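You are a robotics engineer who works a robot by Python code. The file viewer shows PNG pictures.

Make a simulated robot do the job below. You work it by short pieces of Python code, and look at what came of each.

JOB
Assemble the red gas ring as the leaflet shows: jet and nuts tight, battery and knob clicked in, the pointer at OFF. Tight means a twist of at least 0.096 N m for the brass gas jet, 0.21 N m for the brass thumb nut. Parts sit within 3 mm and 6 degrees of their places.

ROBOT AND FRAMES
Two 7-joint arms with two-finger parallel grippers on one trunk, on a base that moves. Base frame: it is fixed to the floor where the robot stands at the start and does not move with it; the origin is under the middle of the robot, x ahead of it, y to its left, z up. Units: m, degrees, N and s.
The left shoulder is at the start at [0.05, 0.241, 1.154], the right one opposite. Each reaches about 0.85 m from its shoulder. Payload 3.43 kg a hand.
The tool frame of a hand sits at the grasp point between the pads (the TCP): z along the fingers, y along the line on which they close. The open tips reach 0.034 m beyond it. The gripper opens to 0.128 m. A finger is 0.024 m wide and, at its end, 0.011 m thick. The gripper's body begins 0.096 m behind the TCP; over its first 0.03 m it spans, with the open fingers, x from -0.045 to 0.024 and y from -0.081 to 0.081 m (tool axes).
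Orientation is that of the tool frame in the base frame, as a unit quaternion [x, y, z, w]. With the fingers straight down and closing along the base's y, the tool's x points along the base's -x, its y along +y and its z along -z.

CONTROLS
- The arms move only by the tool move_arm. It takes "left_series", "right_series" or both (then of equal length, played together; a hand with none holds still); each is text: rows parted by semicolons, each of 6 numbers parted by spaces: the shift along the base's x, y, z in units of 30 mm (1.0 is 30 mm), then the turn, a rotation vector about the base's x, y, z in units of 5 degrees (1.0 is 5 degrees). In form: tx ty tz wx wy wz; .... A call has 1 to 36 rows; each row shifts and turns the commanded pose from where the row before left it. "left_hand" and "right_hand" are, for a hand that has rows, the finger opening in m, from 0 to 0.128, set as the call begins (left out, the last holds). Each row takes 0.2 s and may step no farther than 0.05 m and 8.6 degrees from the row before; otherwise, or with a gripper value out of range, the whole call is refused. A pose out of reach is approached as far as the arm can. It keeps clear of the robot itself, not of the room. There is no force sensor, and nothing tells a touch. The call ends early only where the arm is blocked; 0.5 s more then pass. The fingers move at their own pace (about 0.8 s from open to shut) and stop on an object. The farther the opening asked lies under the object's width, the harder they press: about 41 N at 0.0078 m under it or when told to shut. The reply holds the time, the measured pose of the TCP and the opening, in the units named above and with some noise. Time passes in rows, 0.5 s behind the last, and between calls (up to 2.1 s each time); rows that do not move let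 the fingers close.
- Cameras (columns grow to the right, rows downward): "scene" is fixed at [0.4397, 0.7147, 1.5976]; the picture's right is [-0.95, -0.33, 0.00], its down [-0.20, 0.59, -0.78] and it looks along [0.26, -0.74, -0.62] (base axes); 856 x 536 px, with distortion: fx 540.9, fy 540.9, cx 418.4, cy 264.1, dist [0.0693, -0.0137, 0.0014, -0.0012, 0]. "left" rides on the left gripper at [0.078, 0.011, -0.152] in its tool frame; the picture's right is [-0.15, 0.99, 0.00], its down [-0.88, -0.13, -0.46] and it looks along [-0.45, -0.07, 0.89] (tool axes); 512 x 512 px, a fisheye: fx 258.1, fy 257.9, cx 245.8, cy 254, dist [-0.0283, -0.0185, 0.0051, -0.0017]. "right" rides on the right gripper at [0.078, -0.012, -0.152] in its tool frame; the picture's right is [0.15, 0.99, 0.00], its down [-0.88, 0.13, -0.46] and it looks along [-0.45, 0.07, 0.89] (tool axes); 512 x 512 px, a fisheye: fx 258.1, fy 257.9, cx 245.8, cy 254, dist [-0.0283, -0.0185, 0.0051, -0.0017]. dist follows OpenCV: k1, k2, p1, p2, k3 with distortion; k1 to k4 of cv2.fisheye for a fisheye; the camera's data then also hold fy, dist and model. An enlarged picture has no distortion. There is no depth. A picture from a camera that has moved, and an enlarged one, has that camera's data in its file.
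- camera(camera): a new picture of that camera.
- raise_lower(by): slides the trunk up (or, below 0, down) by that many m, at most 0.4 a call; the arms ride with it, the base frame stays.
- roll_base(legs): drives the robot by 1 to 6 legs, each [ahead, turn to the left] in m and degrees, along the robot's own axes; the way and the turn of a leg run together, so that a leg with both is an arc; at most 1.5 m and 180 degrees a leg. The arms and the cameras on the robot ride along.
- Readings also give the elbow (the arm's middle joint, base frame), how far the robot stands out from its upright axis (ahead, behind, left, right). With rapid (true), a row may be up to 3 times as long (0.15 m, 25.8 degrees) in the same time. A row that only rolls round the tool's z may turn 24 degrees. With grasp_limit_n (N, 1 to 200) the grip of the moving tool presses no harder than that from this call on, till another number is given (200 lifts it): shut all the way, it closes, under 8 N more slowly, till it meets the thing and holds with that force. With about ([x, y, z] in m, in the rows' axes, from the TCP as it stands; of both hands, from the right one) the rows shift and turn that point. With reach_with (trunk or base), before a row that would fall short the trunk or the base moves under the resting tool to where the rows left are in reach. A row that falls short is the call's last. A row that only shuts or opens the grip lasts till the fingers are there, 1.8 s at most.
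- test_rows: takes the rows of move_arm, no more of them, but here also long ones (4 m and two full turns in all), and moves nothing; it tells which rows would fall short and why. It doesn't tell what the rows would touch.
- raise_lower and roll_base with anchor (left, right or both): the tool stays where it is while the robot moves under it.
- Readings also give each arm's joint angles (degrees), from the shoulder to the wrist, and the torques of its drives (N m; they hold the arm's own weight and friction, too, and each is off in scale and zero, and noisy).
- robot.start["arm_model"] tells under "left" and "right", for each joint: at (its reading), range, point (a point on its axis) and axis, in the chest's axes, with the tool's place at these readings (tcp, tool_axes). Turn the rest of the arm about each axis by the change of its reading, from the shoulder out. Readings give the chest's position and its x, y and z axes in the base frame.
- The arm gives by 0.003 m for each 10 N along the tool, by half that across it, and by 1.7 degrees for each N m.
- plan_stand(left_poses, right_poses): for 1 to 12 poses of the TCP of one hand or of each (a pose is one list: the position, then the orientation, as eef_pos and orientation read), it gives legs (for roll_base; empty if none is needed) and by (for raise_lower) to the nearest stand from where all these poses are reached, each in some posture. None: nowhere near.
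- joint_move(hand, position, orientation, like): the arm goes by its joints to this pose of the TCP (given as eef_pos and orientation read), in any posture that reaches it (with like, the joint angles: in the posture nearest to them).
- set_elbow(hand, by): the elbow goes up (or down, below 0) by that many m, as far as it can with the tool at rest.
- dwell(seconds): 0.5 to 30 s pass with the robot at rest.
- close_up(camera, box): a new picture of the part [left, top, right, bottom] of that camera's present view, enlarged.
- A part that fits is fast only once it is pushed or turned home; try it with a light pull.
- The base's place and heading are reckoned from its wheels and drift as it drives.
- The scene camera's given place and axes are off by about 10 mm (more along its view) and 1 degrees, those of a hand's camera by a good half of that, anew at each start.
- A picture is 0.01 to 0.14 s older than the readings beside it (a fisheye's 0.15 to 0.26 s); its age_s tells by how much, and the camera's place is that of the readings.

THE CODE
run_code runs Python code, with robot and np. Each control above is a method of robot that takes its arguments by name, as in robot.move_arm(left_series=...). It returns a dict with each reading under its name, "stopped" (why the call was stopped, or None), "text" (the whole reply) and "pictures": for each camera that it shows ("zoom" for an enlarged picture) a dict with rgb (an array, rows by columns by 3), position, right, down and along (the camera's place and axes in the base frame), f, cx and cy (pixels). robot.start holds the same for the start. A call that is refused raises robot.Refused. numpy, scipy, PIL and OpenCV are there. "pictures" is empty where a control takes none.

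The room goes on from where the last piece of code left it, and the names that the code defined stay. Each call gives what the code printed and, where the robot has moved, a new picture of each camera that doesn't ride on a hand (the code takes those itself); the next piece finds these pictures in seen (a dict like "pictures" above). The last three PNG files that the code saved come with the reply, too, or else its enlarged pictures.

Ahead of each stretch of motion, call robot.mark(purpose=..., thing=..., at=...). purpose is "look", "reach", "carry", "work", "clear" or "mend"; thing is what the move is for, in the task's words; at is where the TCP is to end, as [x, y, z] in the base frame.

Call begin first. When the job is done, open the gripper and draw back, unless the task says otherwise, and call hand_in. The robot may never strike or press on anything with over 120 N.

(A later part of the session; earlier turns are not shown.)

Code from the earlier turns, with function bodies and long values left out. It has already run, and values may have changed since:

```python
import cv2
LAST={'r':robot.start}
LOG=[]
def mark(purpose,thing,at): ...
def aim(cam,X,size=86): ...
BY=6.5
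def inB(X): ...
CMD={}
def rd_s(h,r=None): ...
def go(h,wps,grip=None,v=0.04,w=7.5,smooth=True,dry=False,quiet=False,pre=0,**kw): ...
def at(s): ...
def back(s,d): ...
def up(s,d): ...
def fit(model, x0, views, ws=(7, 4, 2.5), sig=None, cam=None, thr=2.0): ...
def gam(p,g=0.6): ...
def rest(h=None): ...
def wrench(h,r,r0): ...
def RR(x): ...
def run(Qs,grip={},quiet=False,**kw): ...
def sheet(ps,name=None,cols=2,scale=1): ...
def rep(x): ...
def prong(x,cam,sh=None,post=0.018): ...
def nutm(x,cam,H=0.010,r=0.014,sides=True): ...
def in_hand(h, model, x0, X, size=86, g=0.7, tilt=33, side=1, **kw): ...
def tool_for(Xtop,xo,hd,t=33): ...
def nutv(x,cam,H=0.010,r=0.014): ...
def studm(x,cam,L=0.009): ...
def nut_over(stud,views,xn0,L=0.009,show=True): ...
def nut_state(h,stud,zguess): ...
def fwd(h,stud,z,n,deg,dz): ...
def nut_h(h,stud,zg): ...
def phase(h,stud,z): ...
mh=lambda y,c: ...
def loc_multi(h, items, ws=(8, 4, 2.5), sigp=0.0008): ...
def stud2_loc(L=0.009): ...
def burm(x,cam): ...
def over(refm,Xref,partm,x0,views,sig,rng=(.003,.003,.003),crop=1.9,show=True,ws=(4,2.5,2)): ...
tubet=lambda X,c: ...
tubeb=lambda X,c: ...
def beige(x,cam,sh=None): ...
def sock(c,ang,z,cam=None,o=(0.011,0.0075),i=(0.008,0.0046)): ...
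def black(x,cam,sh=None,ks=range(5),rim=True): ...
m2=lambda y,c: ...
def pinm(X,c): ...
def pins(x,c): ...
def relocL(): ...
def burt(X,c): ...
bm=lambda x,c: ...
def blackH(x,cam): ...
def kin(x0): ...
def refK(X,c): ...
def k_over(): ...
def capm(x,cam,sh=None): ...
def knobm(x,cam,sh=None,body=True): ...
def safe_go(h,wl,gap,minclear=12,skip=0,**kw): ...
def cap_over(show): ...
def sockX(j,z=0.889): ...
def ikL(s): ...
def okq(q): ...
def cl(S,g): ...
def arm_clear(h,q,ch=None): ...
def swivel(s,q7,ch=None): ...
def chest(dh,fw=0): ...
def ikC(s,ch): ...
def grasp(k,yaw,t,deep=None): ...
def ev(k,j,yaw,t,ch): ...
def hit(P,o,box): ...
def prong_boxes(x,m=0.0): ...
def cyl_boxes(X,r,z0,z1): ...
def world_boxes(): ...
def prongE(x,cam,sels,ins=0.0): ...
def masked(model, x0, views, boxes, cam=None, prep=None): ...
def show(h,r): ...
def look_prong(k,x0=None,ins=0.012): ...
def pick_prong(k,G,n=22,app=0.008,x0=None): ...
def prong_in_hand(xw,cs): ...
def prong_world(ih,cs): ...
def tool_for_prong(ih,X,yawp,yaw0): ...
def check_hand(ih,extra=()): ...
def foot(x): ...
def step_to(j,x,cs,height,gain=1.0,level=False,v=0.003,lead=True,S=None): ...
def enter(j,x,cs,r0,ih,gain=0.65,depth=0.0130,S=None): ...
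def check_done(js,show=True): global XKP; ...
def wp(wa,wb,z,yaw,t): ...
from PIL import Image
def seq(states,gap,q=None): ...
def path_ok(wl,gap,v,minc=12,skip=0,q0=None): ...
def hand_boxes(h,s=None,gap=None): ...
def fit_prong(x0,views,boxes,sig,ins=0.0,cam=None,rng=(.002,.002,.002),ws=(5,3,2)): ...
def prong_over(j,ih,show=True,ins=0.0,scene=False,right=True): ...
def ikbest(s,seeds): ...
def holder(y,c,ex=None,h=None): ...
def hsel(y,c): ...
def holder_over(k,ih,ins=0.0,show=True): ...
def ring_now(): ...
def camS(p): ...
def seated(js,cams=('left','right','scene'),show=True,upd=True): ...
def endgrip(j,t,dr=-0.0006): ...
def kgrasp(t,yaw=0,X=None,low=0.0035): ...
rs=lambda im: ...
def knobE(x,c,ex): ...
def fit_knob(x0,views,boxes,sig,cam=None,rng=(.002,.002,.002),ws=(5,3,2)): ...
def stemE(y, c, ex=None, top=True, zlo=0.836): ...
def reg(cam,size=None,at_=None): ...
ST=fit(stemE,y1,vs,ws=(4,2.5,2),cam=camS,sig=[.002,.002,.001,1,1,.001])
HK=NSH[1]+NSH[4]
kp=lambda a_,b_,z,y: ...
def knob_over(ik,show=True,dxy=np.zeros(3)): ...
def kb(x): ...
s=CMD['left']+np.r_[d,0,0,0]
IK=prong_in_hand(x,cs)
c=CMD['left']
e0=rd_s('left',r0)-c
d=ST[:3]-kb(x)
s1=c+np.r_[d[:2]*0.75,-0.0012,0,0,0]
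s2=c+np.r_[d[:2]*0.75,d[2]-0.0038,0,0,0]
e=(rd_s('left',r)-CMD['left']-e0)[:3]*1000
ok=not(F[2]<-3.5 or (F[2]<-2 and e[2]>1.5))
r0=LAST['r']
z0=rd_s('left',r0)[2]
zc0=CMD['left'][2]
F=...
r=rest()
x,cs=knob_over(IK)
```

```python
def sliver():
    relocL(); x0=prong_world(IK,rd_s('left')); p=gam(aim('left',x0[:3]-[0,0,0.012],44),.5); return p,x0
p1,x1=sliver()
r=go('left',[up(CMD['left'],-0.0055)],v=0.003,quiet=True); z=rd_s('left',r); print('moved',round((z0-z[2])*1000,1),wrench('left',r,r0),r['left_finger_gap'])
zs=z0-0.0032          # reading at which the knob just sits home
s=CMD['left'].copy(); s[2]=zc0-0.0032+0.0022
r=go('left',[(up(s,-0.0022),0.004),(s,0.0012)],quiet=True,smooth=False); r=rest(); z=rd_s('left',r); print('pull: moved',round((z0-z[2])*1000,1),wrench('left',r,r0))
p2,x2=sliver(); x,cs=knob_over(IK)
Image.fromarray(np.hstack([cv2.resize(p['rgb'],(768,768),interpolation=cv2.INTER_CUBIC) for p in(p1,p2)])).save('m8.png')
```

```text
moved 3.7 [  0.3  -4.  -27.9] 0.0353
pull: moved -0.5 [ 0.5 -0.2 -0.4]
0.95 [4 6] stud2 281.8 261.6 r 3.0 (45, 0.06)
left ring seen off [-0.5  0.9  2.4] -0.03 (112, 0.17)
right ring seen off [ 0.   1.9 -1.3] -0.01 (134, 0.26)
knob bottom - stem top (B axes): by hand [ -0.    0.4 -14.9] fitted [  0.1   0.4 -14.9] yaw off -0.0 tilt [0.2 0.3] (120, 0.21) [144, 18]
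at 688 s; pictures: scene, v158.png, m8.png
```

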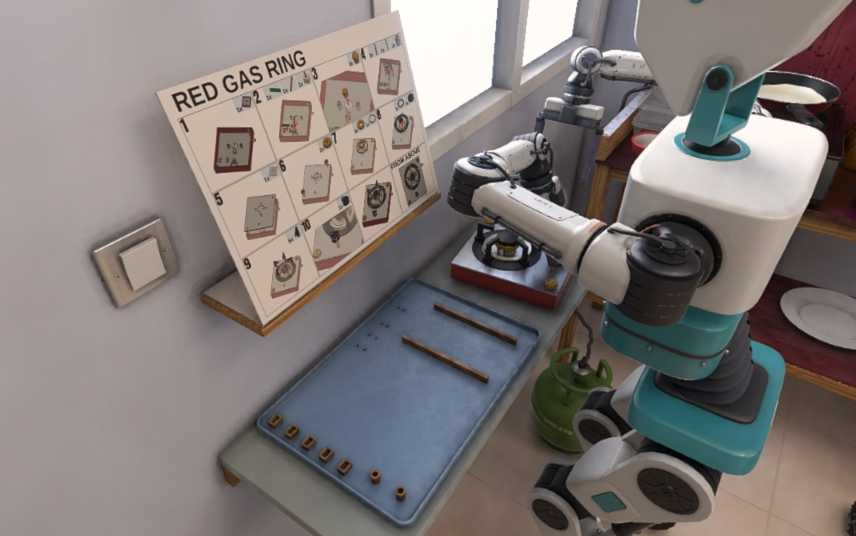

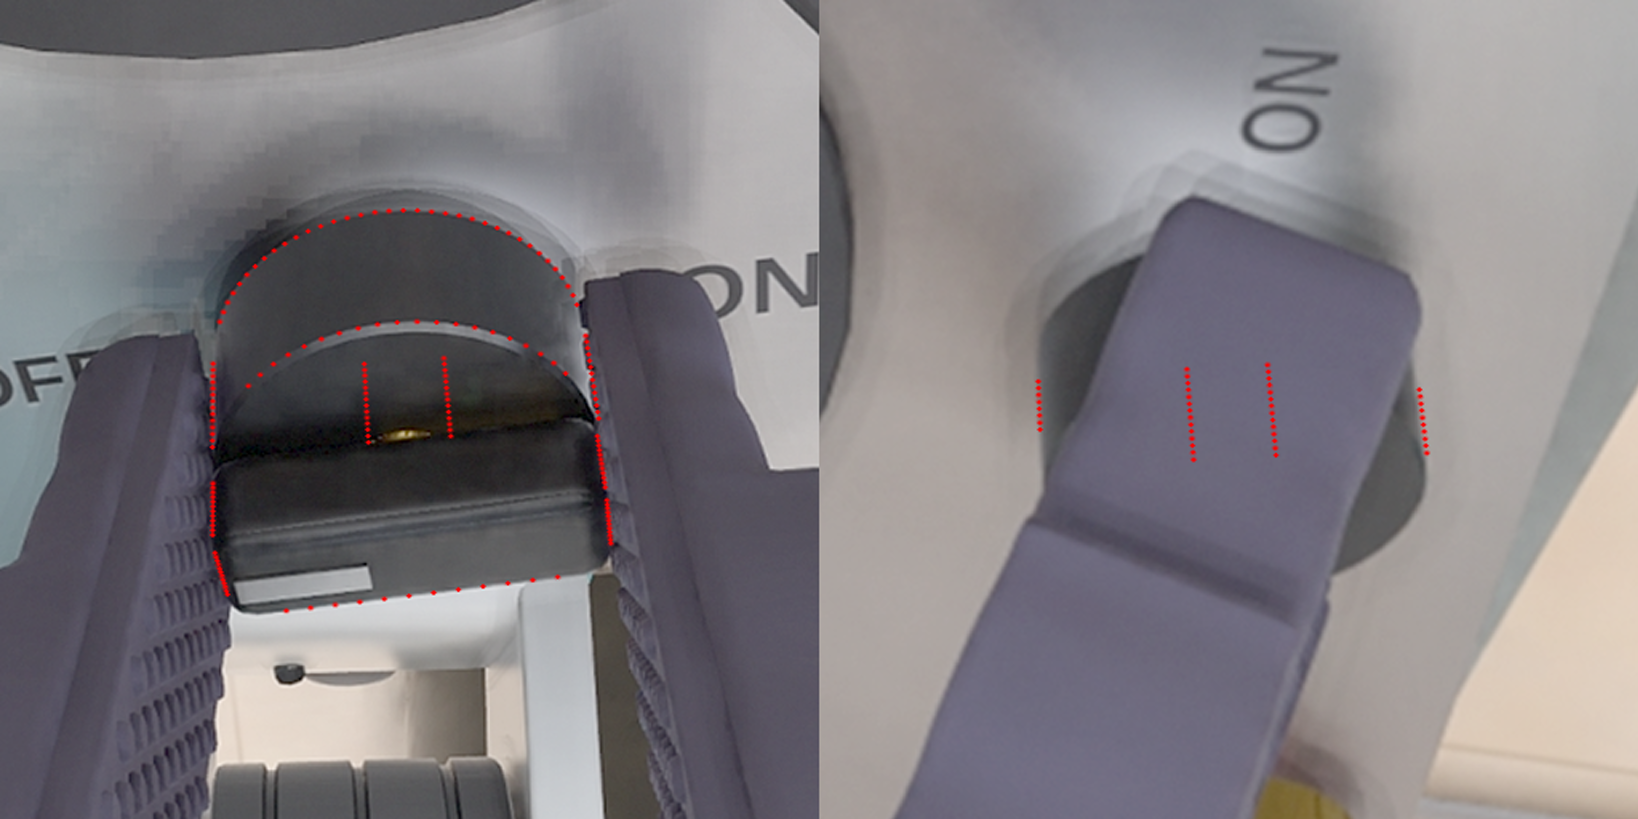

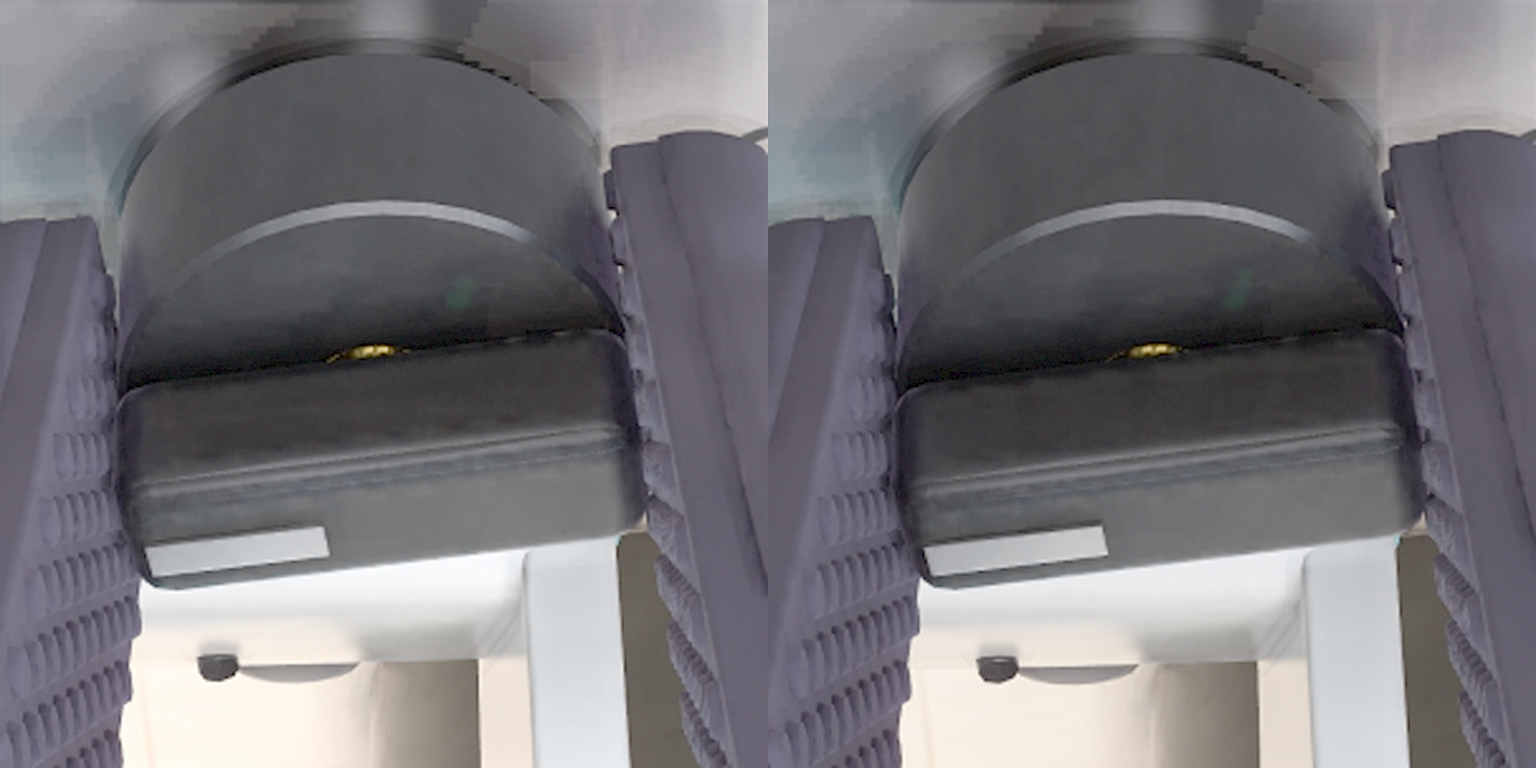

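```python
reg('scene')
r=LAST['r']; print(r['text'][:1800])
print(type(LOG[-1]), len(LOG))
for rr in LOG[-9:]:
    try:
        rr=rr if isinstance(rr,dict) else [t for t in rr if isinstance(t,dict)][0]
        print(rr.get('time'),rr['chest position'],np.round(rd_s('left',rr)[:3],4),np.round(rd_s('right',rr)[:3],4),np.round(rr['chest axes'][0],4))
    except Exception as e: print('err',e); break
```

```text
scene ring seen off [-0.2  0.1 -0.1] 0.04 (113, 0.17)
time: 688.1
left_eef_pos: [0.4916, -0.3288, 0.879]
left_orientation: [0.981, -0.071, -0.182, -0.014]
left_finger_gap: 0.0353
left_joint angles: [92.4, -8.1, -102.5, 77.2, -63.3, 77.8, 88.5]
left_joint torques: [13.7, 0.04, 6.01, 0.57, 0.23, 0.0, 0.0]
left_elbow: [0.6114, -0.0484, 1.1601]
right_eef_pos: [0.5234, -0.5561, 0.9715]
right_orientation: [-0.62, 0.772, 0.083, 0.112]
right_finger_gap: 0.1246
right_joint angles: [99.2, 74.1, -92.3, 104.8, -71.9, 88.0, 116.9]
right_joint torques: [8.57, -1.28, 6.33, -0.22, 0.08, -0.2, -0.11]
right_elbow: [0.2135, -0.672, 1.1687]
trunk travel left (down, up): [-0.325, 0.076]
robot x, y, heading: [0.2203, -0.1174, -16.7]
stands out: [0.498, 0.28, 0.298, 0.595]
chest position: [0.2222, -0.1178, 1.152]
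chest axes: [[0.9574, -0.2886, 0.0002], [0.2886, 0.9574, -0.0001], [-0.0001, 0.0001, 1.0]]
<class 'dict'> 480
682.8 [0.2221, -0.1178, 1.1509] [ 0.546  -0.1946  0.8467] [ 0.6482 -0.3961  0.9373] [ 0.9574 -0.2887  0.    ]
683.7 [0.222, -0.1177, 1.151] [ 0.5474 -0.195   0.8446] [ 0.6482 -0.396   0.9374] [ 0.9574 -0.2887  0.0001]
684.1 [0.2221, -0.1176, 1.151] [ 0.5462 -0.1951  0.843 ] [ 0.6482 -0.396   0.9374] [ 0.9574 -0.2886  0.0001]
684.5 [0.2218, -0.1174, 1.1511] [ 0.5462 -0.1952  0.843 ] [ 0.6479 -0.3959  0.9375] [ 0.9574 -0.2887  0.0005]
684.9 [0.2214, -0.1172, 1.1515] [ 0.5462 -0.1952  0.843 ] [ 0.6477 -0.3957  0.9376] [ 0.9574 -0.2886  0.0008]
685.4 [0.2214, -0.1172, 1.1514] [ 0.5462 -0.1952  0.843 ] [ 0.6477 -0.3958  0.9375] [ 0.9574 -0.2886  0.0007]
686.4 [0.2209, -0.1167, 1.1516] [ 0.5461 -0.1951  0.843 ] [ 0.6477 -0.3949  0.9391] [ 0.9574 -0.2886  0.0015]
687.6 [0.2226, -0.1182, 1.1516] [ 0.5461 -0.1952  0.843 ] [ 0.6477 -0.396   0.9384] [ 0.9574 -0.2887 -0.0004]
688.1 [0.2222, -0.1178, 1.152] [ 0.5468 -0.1946  0.8473] [ 0.6474 -0.3957  0.9388] [ 0.9574 -0.2886  0.0002]
at 688 s; pictures: 3052_zoom.png
```

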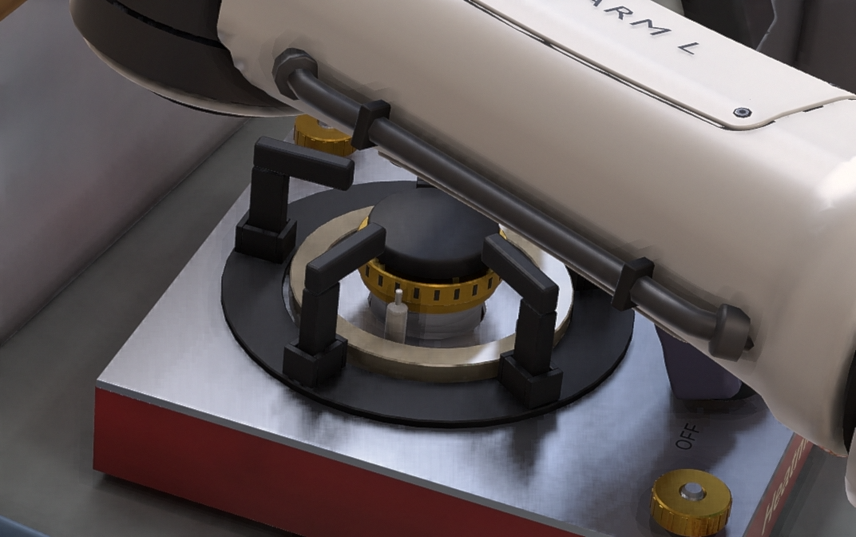

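```python
for rr in LOG[-4:]: print(rr['time'],wrench('left',rr,r0),rr['left_finger_gap'],np.round(rd_s('left',rr),4))
print(CMD['left'])
r=rest(); print(wrench('left',r,r0),np.round(rd_s('left',r),4),r['left_finger_gap'])
p3,x3=sliver(); x,cs=knob_over(IK)
Image.fromarray(np.hstack([cv2.resize(p['rgb'],(768,768),interpolation=cv2.INTER_CUBIC) for p in(p2,p3)])).save('m9.png')
```

```text
685.4 [  0.3  -1.9 -13.5] 0.0353 [  0.5462  -0.1952   0.843  186.5288 -21.0369  -2.3001]
686.4 [  0.3  -4.  -27.9] 0.0353 [  0.5461  -0.1951   0.843  186.5288 -21.1687  -2.2077]
687.6 [0.  1.  5.8] 0.0353 [  0.5461  -0.1952   0.843  186.5371 -20.9052  -2.2784]
688.1 [ 0.5 -0.2 -0.4] 0.0353 [  0.5468  -0.1946   0.8473 186.4209 -20.9061  -2.257 ]
[  0.547   -0.1942   0.846  186.6829 -20.8414  -2.3124]
[ 0.3 -0.2 -0.8] [  0.5473  -0.1946   0.8467 186.5371 -20.7735  -2.3707] 0.0353
0.96 [3 4] stud2 280.6 255.9 r 2.99 (46, 0.06)
left ring seen off [-0.3  1.2 -0.8] 0.01 (109, 0.14)
right ring seen off [ 0.1  1.8 -1.2] -0.01 (132, 0.26)
knob bottom - stem top (B axes): by hand [  0.1   0.2 -12.2] fitted [  0.2   0.2 -12.3] yaw off -0.1 tilt [0.2 0.3] (122, 0.23) [144, 18]
at 689 s; pictures: scene, v159.png, m9.png
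```

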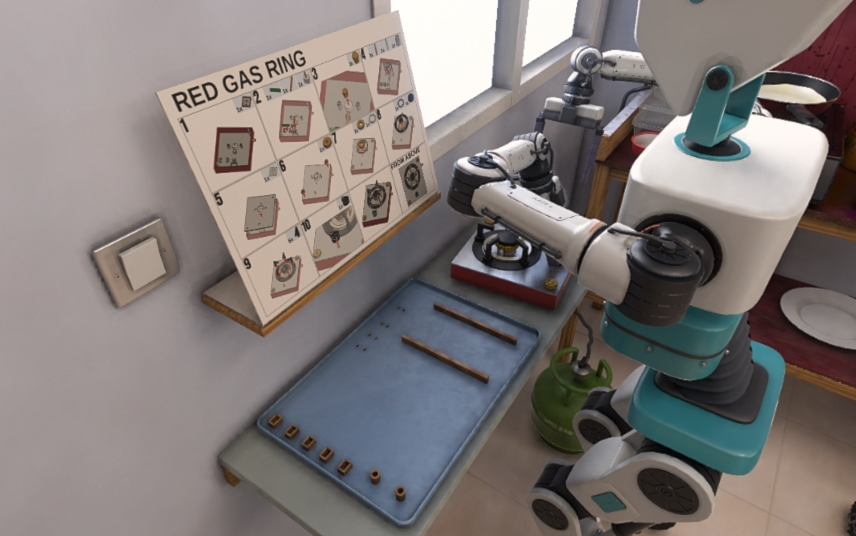

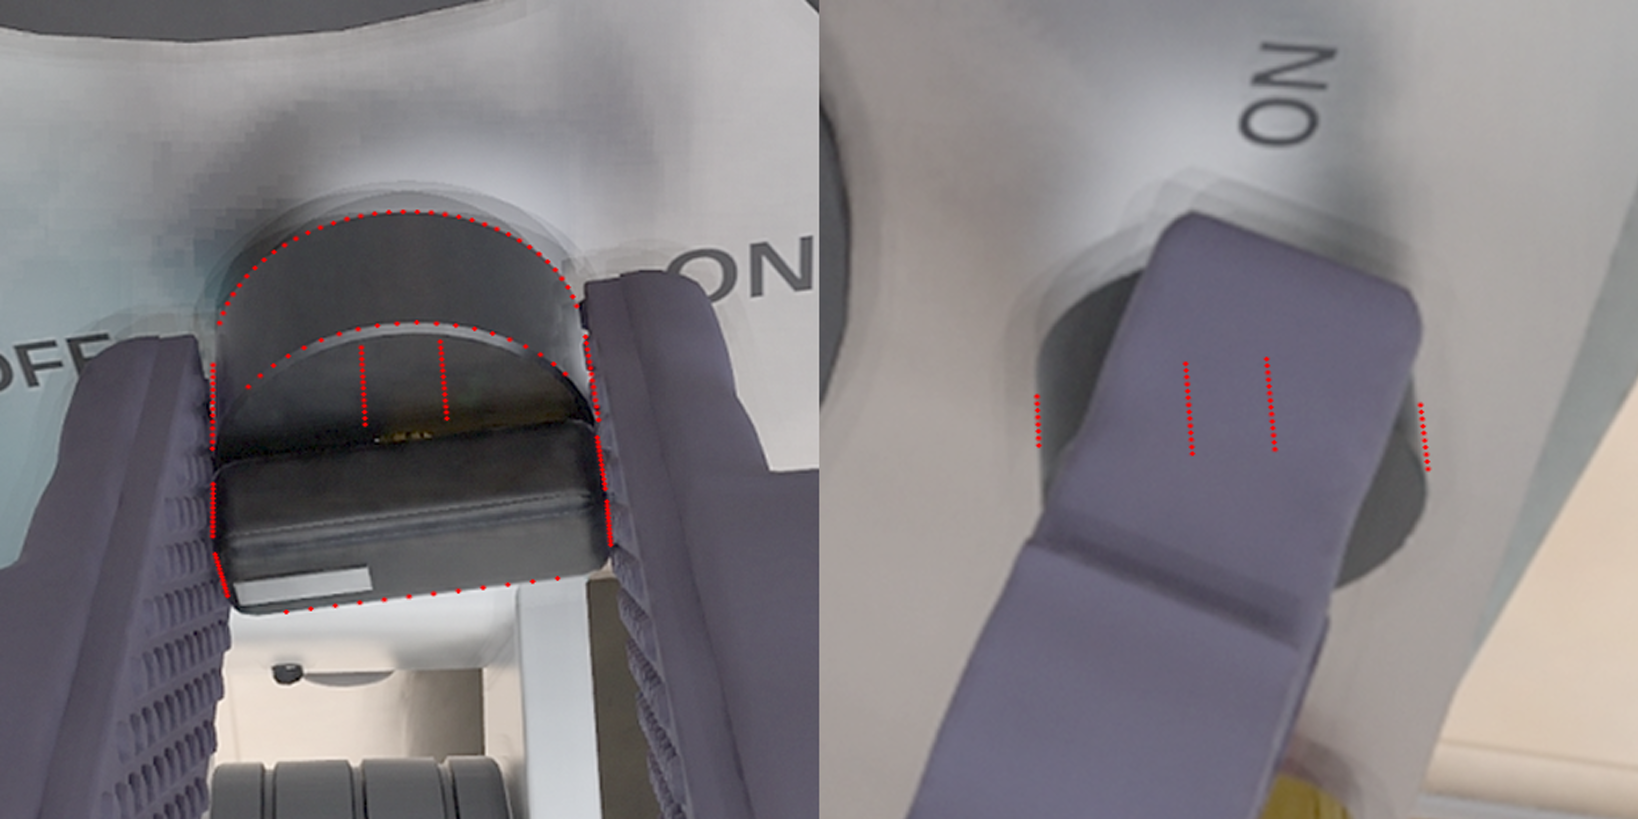

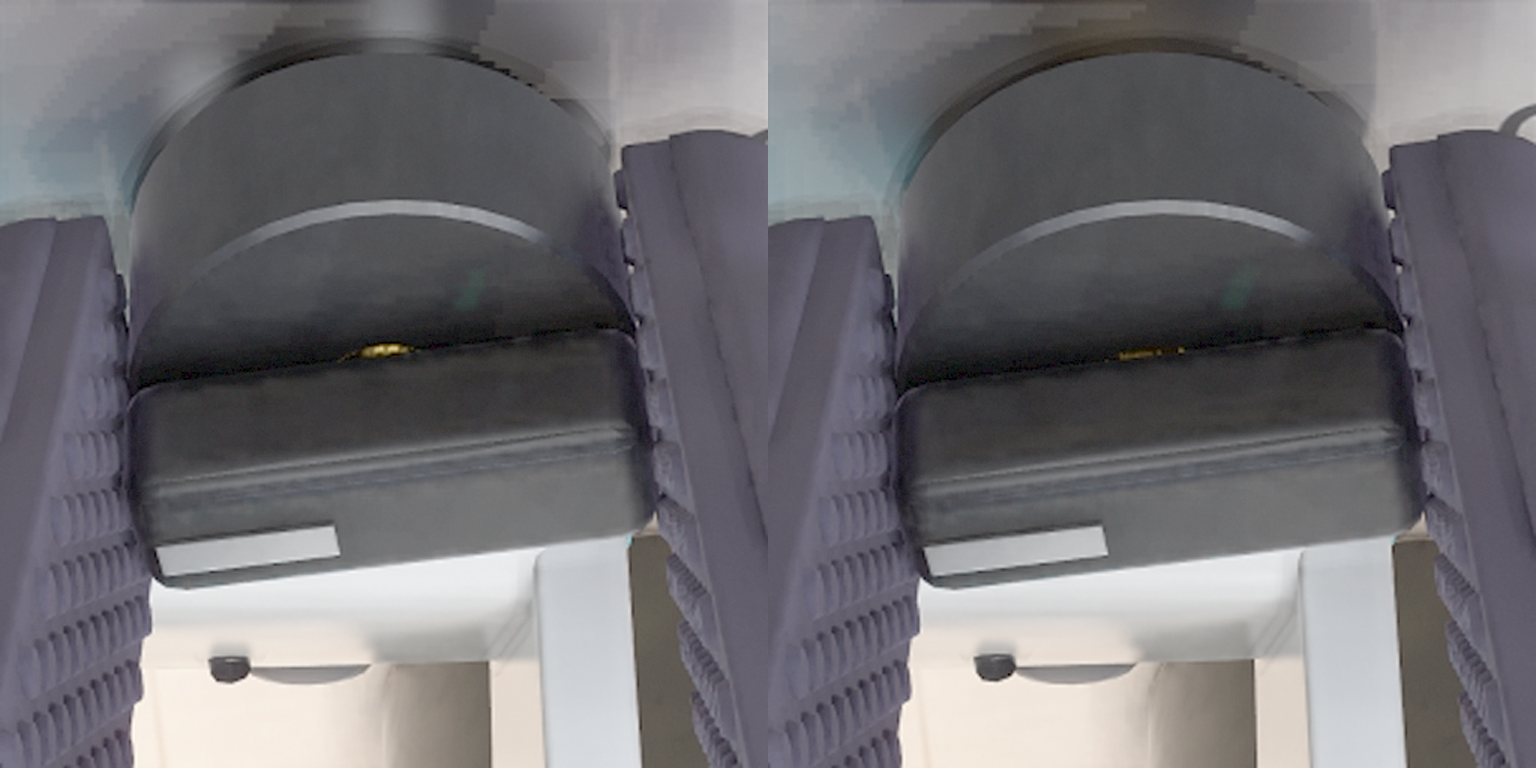

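```python
c=CMD['left']; s=up(c,0.0143); mark('mend','knob',at(s))
r=go('left',[s],v=0.005,quiet=True); r0=rest(); x,cs=knob_over(IK)
```

```text
0.96 [3 4] stud2 280.5 256.1 r 3.0 (44, 0.06)
left ring seen off [ 0.   1.2 -0.1] 0.04 (108, 0.15)
right ring seen off [ 0.1  1.9 -1.3] 0.01 (129, 0.27)
knob bottom - stem top (B axes): by hand [-0.5 -0.1  1.8] fitted [-0.5 -0.   1.7] yaw off -0.1 tilt [0.1 0.3] (132, 0.19) [144, 19]
at 690 s; pictures: scene, v160.png
```

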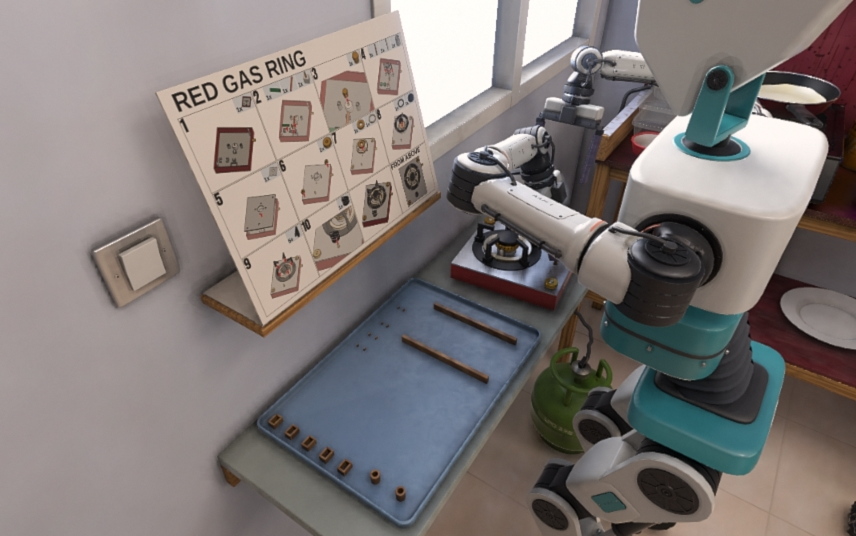

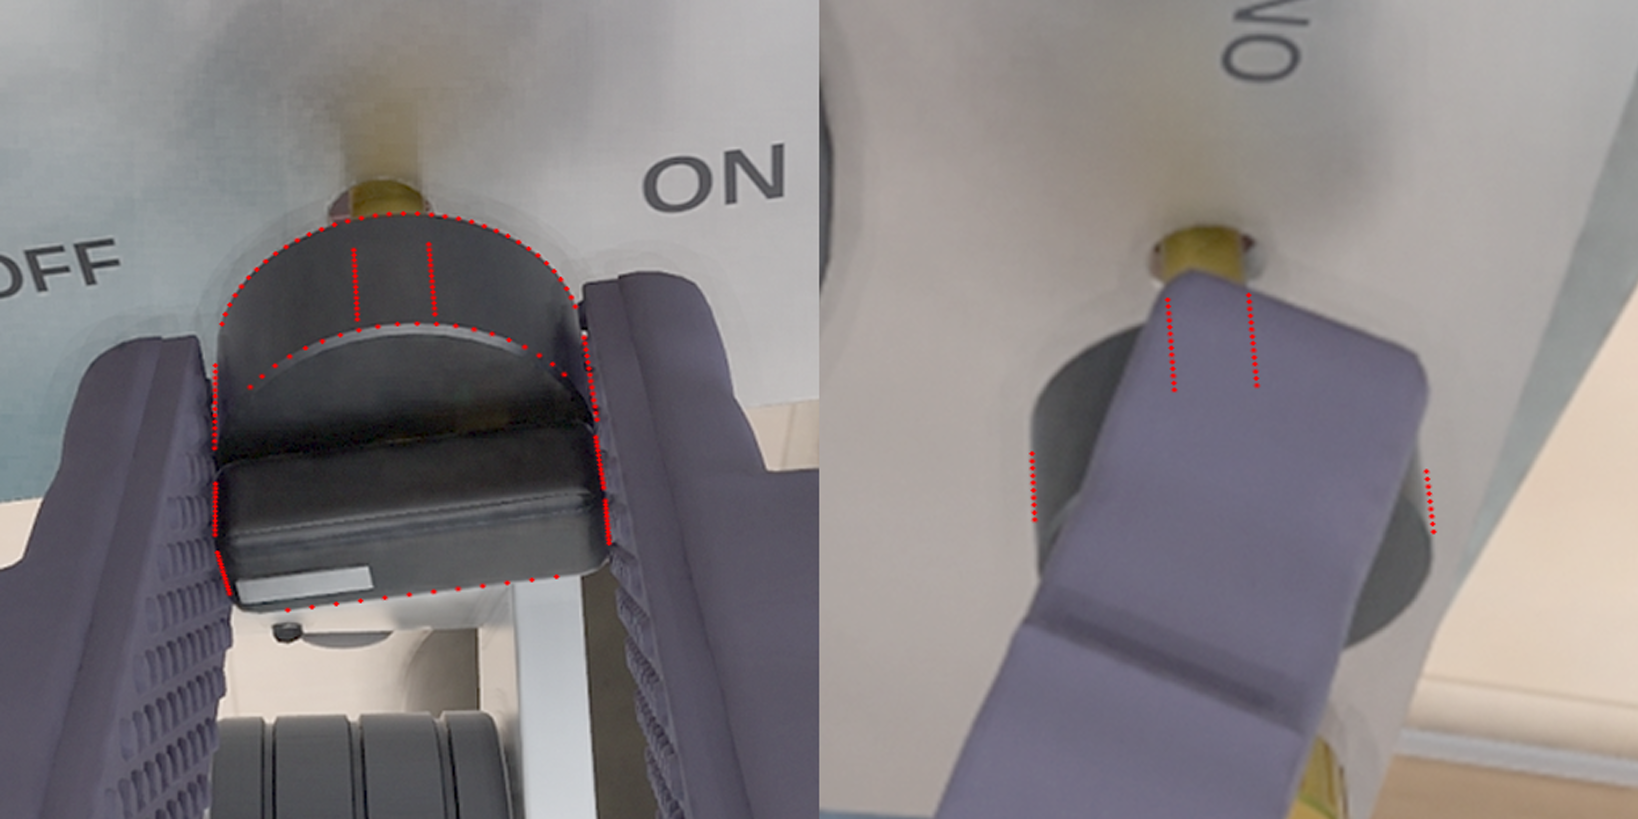

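```python
c=CMD['left']; e0=rd_s('left',r0)-c
d=ST[:3]-kb(x); s1=c+np.r_[d[:2]*0.6,d[2]-0.0038,0,0,0]
mark('work','knob',at(up(s1,-0.012)))
r=go('left',[(s1,0.002)],quiet=True); F=wrench('left',r,r0); e=(rd_s('left',r)-CMD['left']-e0)[:3]*1000; print(F,e.round(1))
ok=not(F[2]<-3.5 or (F[2]<-2 and e[2]>1.5))
if ok:
    s2=CMD['left'].copy(); s2[2]=0.8435; s3=s2.copy(); s3[2]=0.8320
    r=go('left',[(s2,0.004),(s3,0.0025)],quiet=True,smooth=False); print('pressed',wrench('left',r,r0),np.round(rd_s('left',r),4))
    s4=s3.copy(); s4[2]=0.8432
    r=go('left',[(s4,0.004)],quiet=True,smooth=False); print('pull',wrench('left',r,r0),np.round(rd_s('left',r),4),r['chest axes'][0])
```

```text
[0.1 0.1 0.1] [-1.1 -0.8  0. ]
pressed [  1.3  -3.1 -27.1] [  0.5471  -0.1943   0.8447 186.4124 -21.1694  -2.186 ]
pull [ 0.4  0.  -0.9] [  0.5472  -0.1943   0.8447 186.5371 -20.9263  -2.1651] [0.9574, -0.2887, 0.0001]
at 694 s; pictures: scene
```

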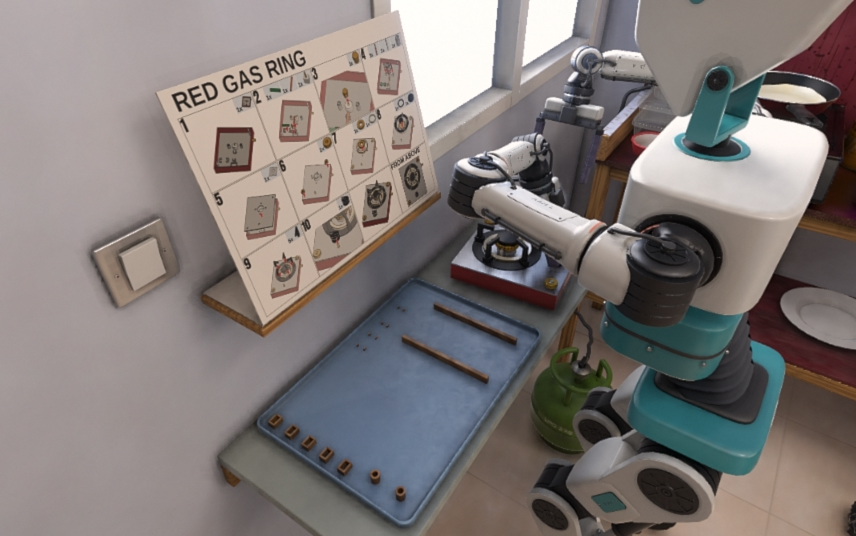

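```python
r=rest(); print(wrench('left',r,r0),np.round(rd_s('left',r),4),r['left_finger_gap'])
p4,x4=sliver(); x,cs=knob_over(IK)
Image.fromarray(np.hstack([cv2.resize(p['rgb'],(768,768),interpolation=cv2.INTER_CUBIC) for p in(p2,p4)])).save('m10.png')
```

```text
[-0.3  0.4 -2.2] [  0.5472  -0.1943   0.8447 186.5371 -20.9263  -2.1651] 0.0353
0.97 [-1  2] stud2 275.4 255.3 r 3.01 (45, 0.06)
left ring seen off [-0.2  1.1 -0.3] 0.01 (110, 0.16)
right ring seen off [ 0.1  1.3 -1. ] 0.03 (134, 0.21)
knob bottom - stem top (B axes): by hand [ -0.    0.2 -14.9] fitted [  0.1   0.3 -14.7] yaw off -0.2 tilt [0.2 0.4] (118, 0.18) [144, 18]
at 695 s; pictures: scene, v161.png, m10.png
```

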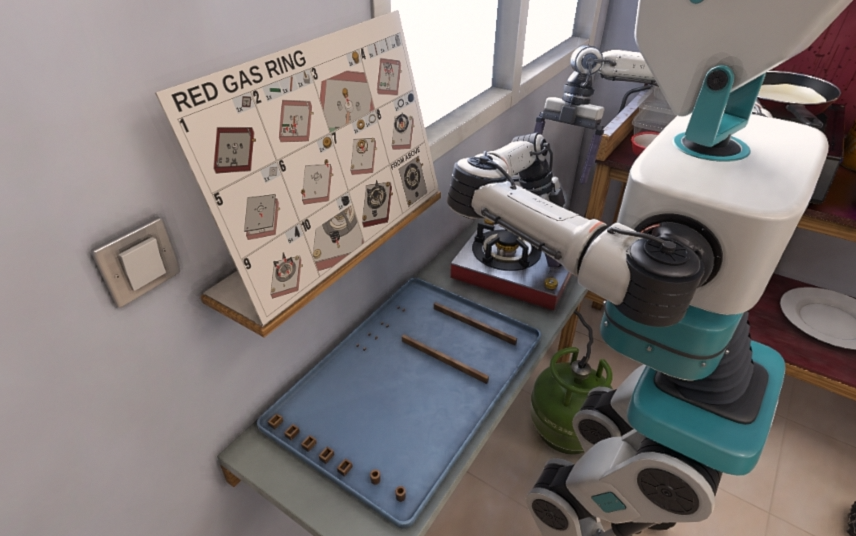

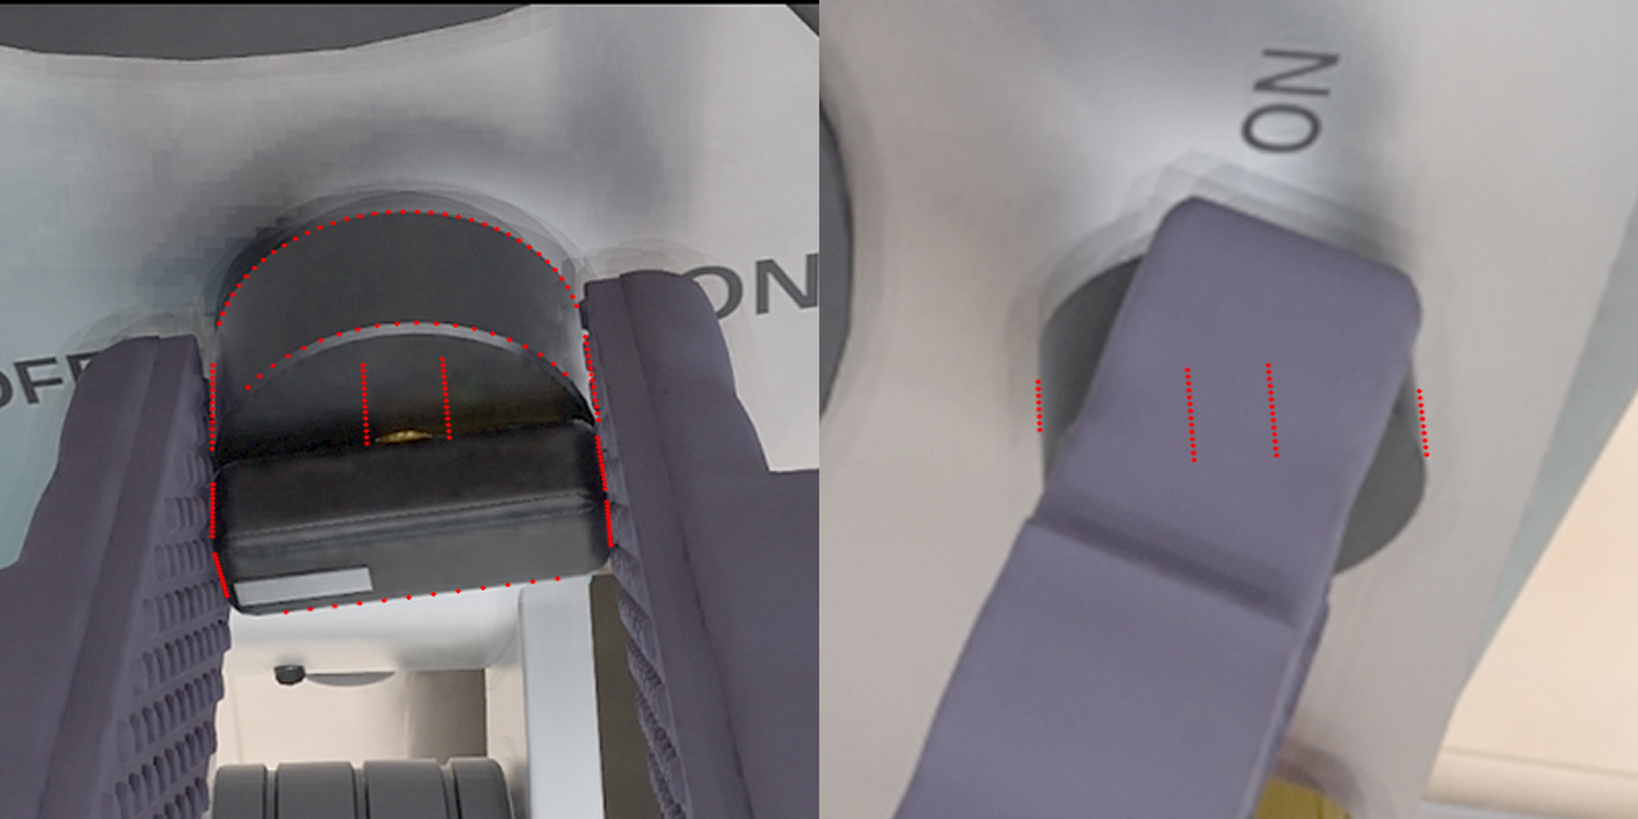

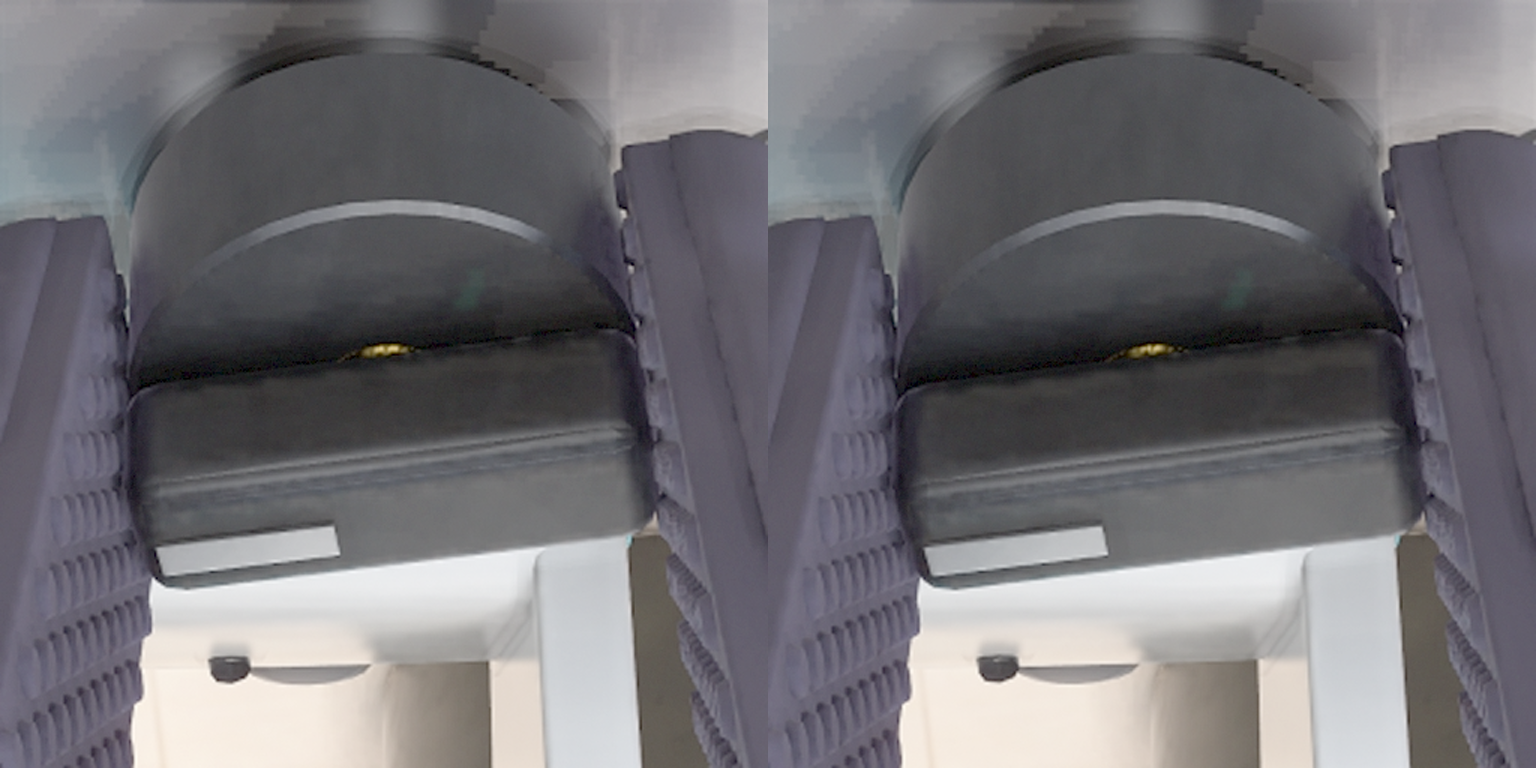

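```python
rb=LAST['r']; s=CMD['left'].copy(); s[2]=0.8447; mark('work','knob',at(s))
r=go('left',[(s,0.001)],quiet=True,smooth=False); print('pull',wrench('left',r,r0),wrench('left',r,rb),np.round(rd_s('left',r),4),r['chest axes'][0])
r=rest(); print('pull',wrench('left',r,r0),wrench('left',r,rb),np.round(rd_s('left',r),4),r['chest axes'][0])
x,cs=knob_over(IK,show=False)
```

```text
pull [-0.5  1.5  3.2] [-0.2  1.1  5.4] [  0.5472  -0.1943   0.8447 186.5371 -20.9263  -2.1651] [0.9574, -0.2887, -0.0002]
pull [-0.3  0.1  2.9] [ 0.  -0.2  5.2] [  0.5471  -0.1944   0.8447 186.6533 -21.0362  -2.2076] [0.9574, -0.2887, -0.0003]
0.97 [0 0] stud2 280.8 250.0 r 3.0 (43, 0.06)
left ring seen off [-0.2  1.1 -0.3] 0.01 (111, 0.18)
right ring seen off [-0.1  1.1 -0.6] -0.02 (122, 0.3)
knob bottom - stem top (B axes): by hand [ -0.    0.2 -14.9] fitted [  0.1   0.3 -14.7] yaw off -0.2 tilt [0.2 0.4] (118, 0.17) [144, 18]
at 696 s; pictures: scene, 3124_zoom.png, 3126_zoom.png, 3128_zoom.png
```

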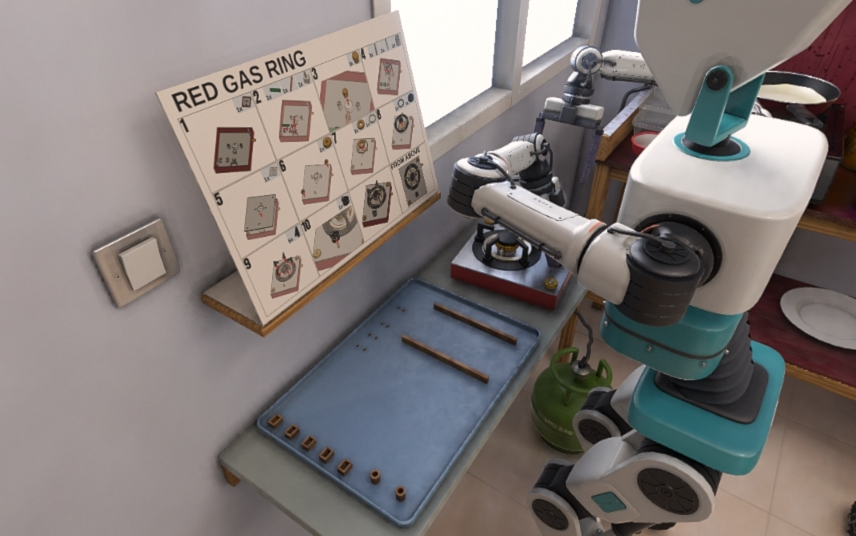

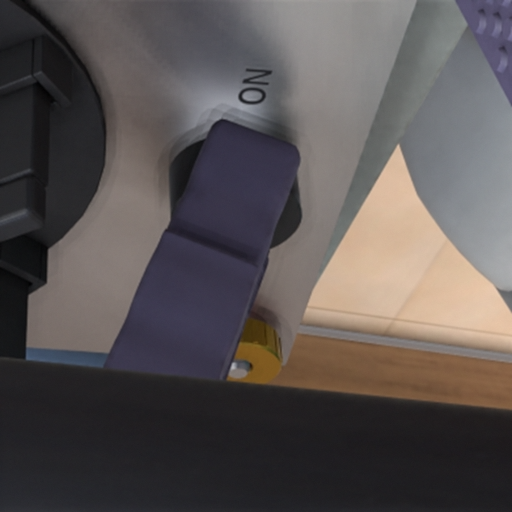

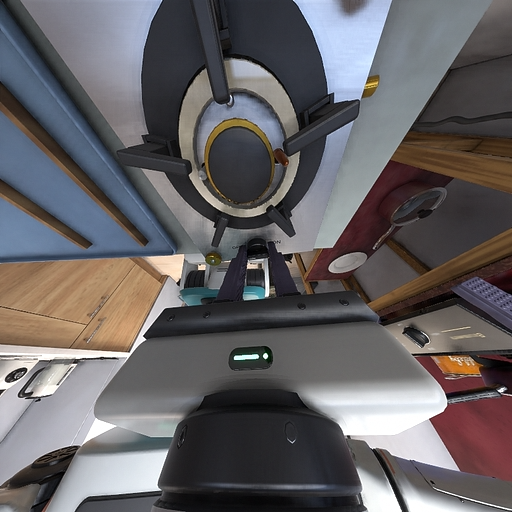

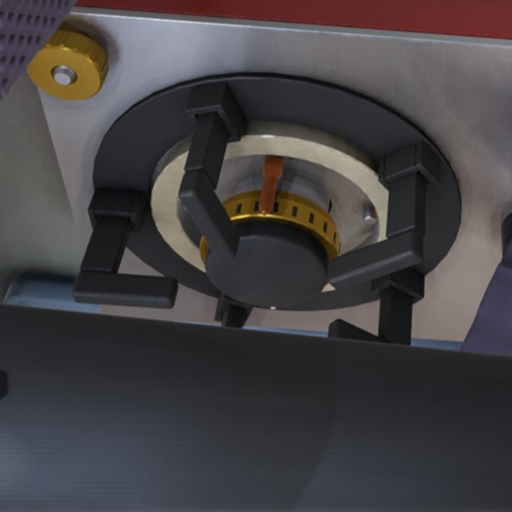

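```python
s=CMD['left'].copy(); s[2]=0.8424
r=go('left',[(s,0.0015)],quiet=True,smooth=False); print(wrench('left',r,r0),np.round(rd_s('left',r),4))
if abs(rd_s('left',r)[2]-0.8447)<0.0003:
    c=CMD['left']; e=back(c,0.02)+np.r_[0,0,0.04,0,0,0]; mark('clear','knob',at(e))
    run({'left':np.array([c,c,c,c])},{'left':0.07},quiet=True)
    r=go('left',[(up(c,0.02),0.01),e],v=0.02,quiet=True); r=rest(); print(CMD['left'],r['left_finger_gap'])
    vs=seated([0,1,2,3,4],cams=('left','right','scene'))
    kv=[gam(aim(cam,ST[:3],sz),.55) for cam,sz in(('left',110),('right',70))]
    for p,v in zip(kv,vs): p['shift']=v['shift']
    xk,ims=fit_knob(x,kv,hand_boxes('left')+hand_boxes('right')+world_boxes(),[.001,.001,.001,2,1,1],cam=camS,rng=(.001,.001,.001)); print('knob',inB(xk[:3]),'bottom',inB(kb(xk)),'pointer off',round(xk[3]-BY-90,1),xk[4:].round(1),fit.info); sheet(ims,cols=2,scale=1.5)
```

```text
[-0.3 -0.8 -2.5] [  0.5471  -0.1944   0.8447 186.6533 -21.0362  -2.2076]
[  0.5544  -0.1933   0.9011 186.6829 -20.8414  -2.3124] 0.0702
0.96 [0 0] stud2 280.5 249.8 r 3.0 (42, 0.05)
left ring seen off [-1.1  0.2 -0.2] 0.35 (121, 0.11)
right ring seen off [-0.1  0.6 -0.1] -0.02 (129, 0.29)
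scene ring seen off [-0.2  0.1 -0.1] 0.02 (155, 0.22)
prong 0 top from its place (rad,tan,up) [-0.7  0.   0.4] lean (rad,tan) [-0.8  0.4] yaw 0.4 foot in socket [ -0.1  -0.2 -12.6] (270, 0.32)
points per view [98, 3, 112]
prong 1 top from its place (rad,tan,up) [-1.  -0.3  0.4] lean (rad,tan) [0.1 0.6] yaw 0.2 foot in socket [ -0.9  -0.4 -12.7] (186, 0.3)
prong 2 top from its place (rad,tan,up) [-0.9 -0.3  0.1] lean (rad,tan) [ 0.2 -1.1] yaw -0.9 foot in socket [ -0.6   0.8 -13. ] (224, 0.27)
prong 3 top from its place (rad,tan,up) [-1.   0.7  0.2] lean (rad,tan) [-0.2  1.1] yaw 0.8 foot in socket [ -0.5  -0.5 -12.8] (212, 0.28)
prong 4 top from its place (rad,tan,up) [-0.5  0.1 -0.1] lean (rad,tan) [-0.5  0.2] yaw -0.5 foot in socket [ -0.1  -0.4 -13.2] (231, 0.28)
knob [-117.7   -0.7  864.8] bottom [-117.9   -0.2  837.3] pointer off 0.7 [1.  0.3] (143, 0.32)
at 700 s; pictures: scene, v162.png, v163.png
```

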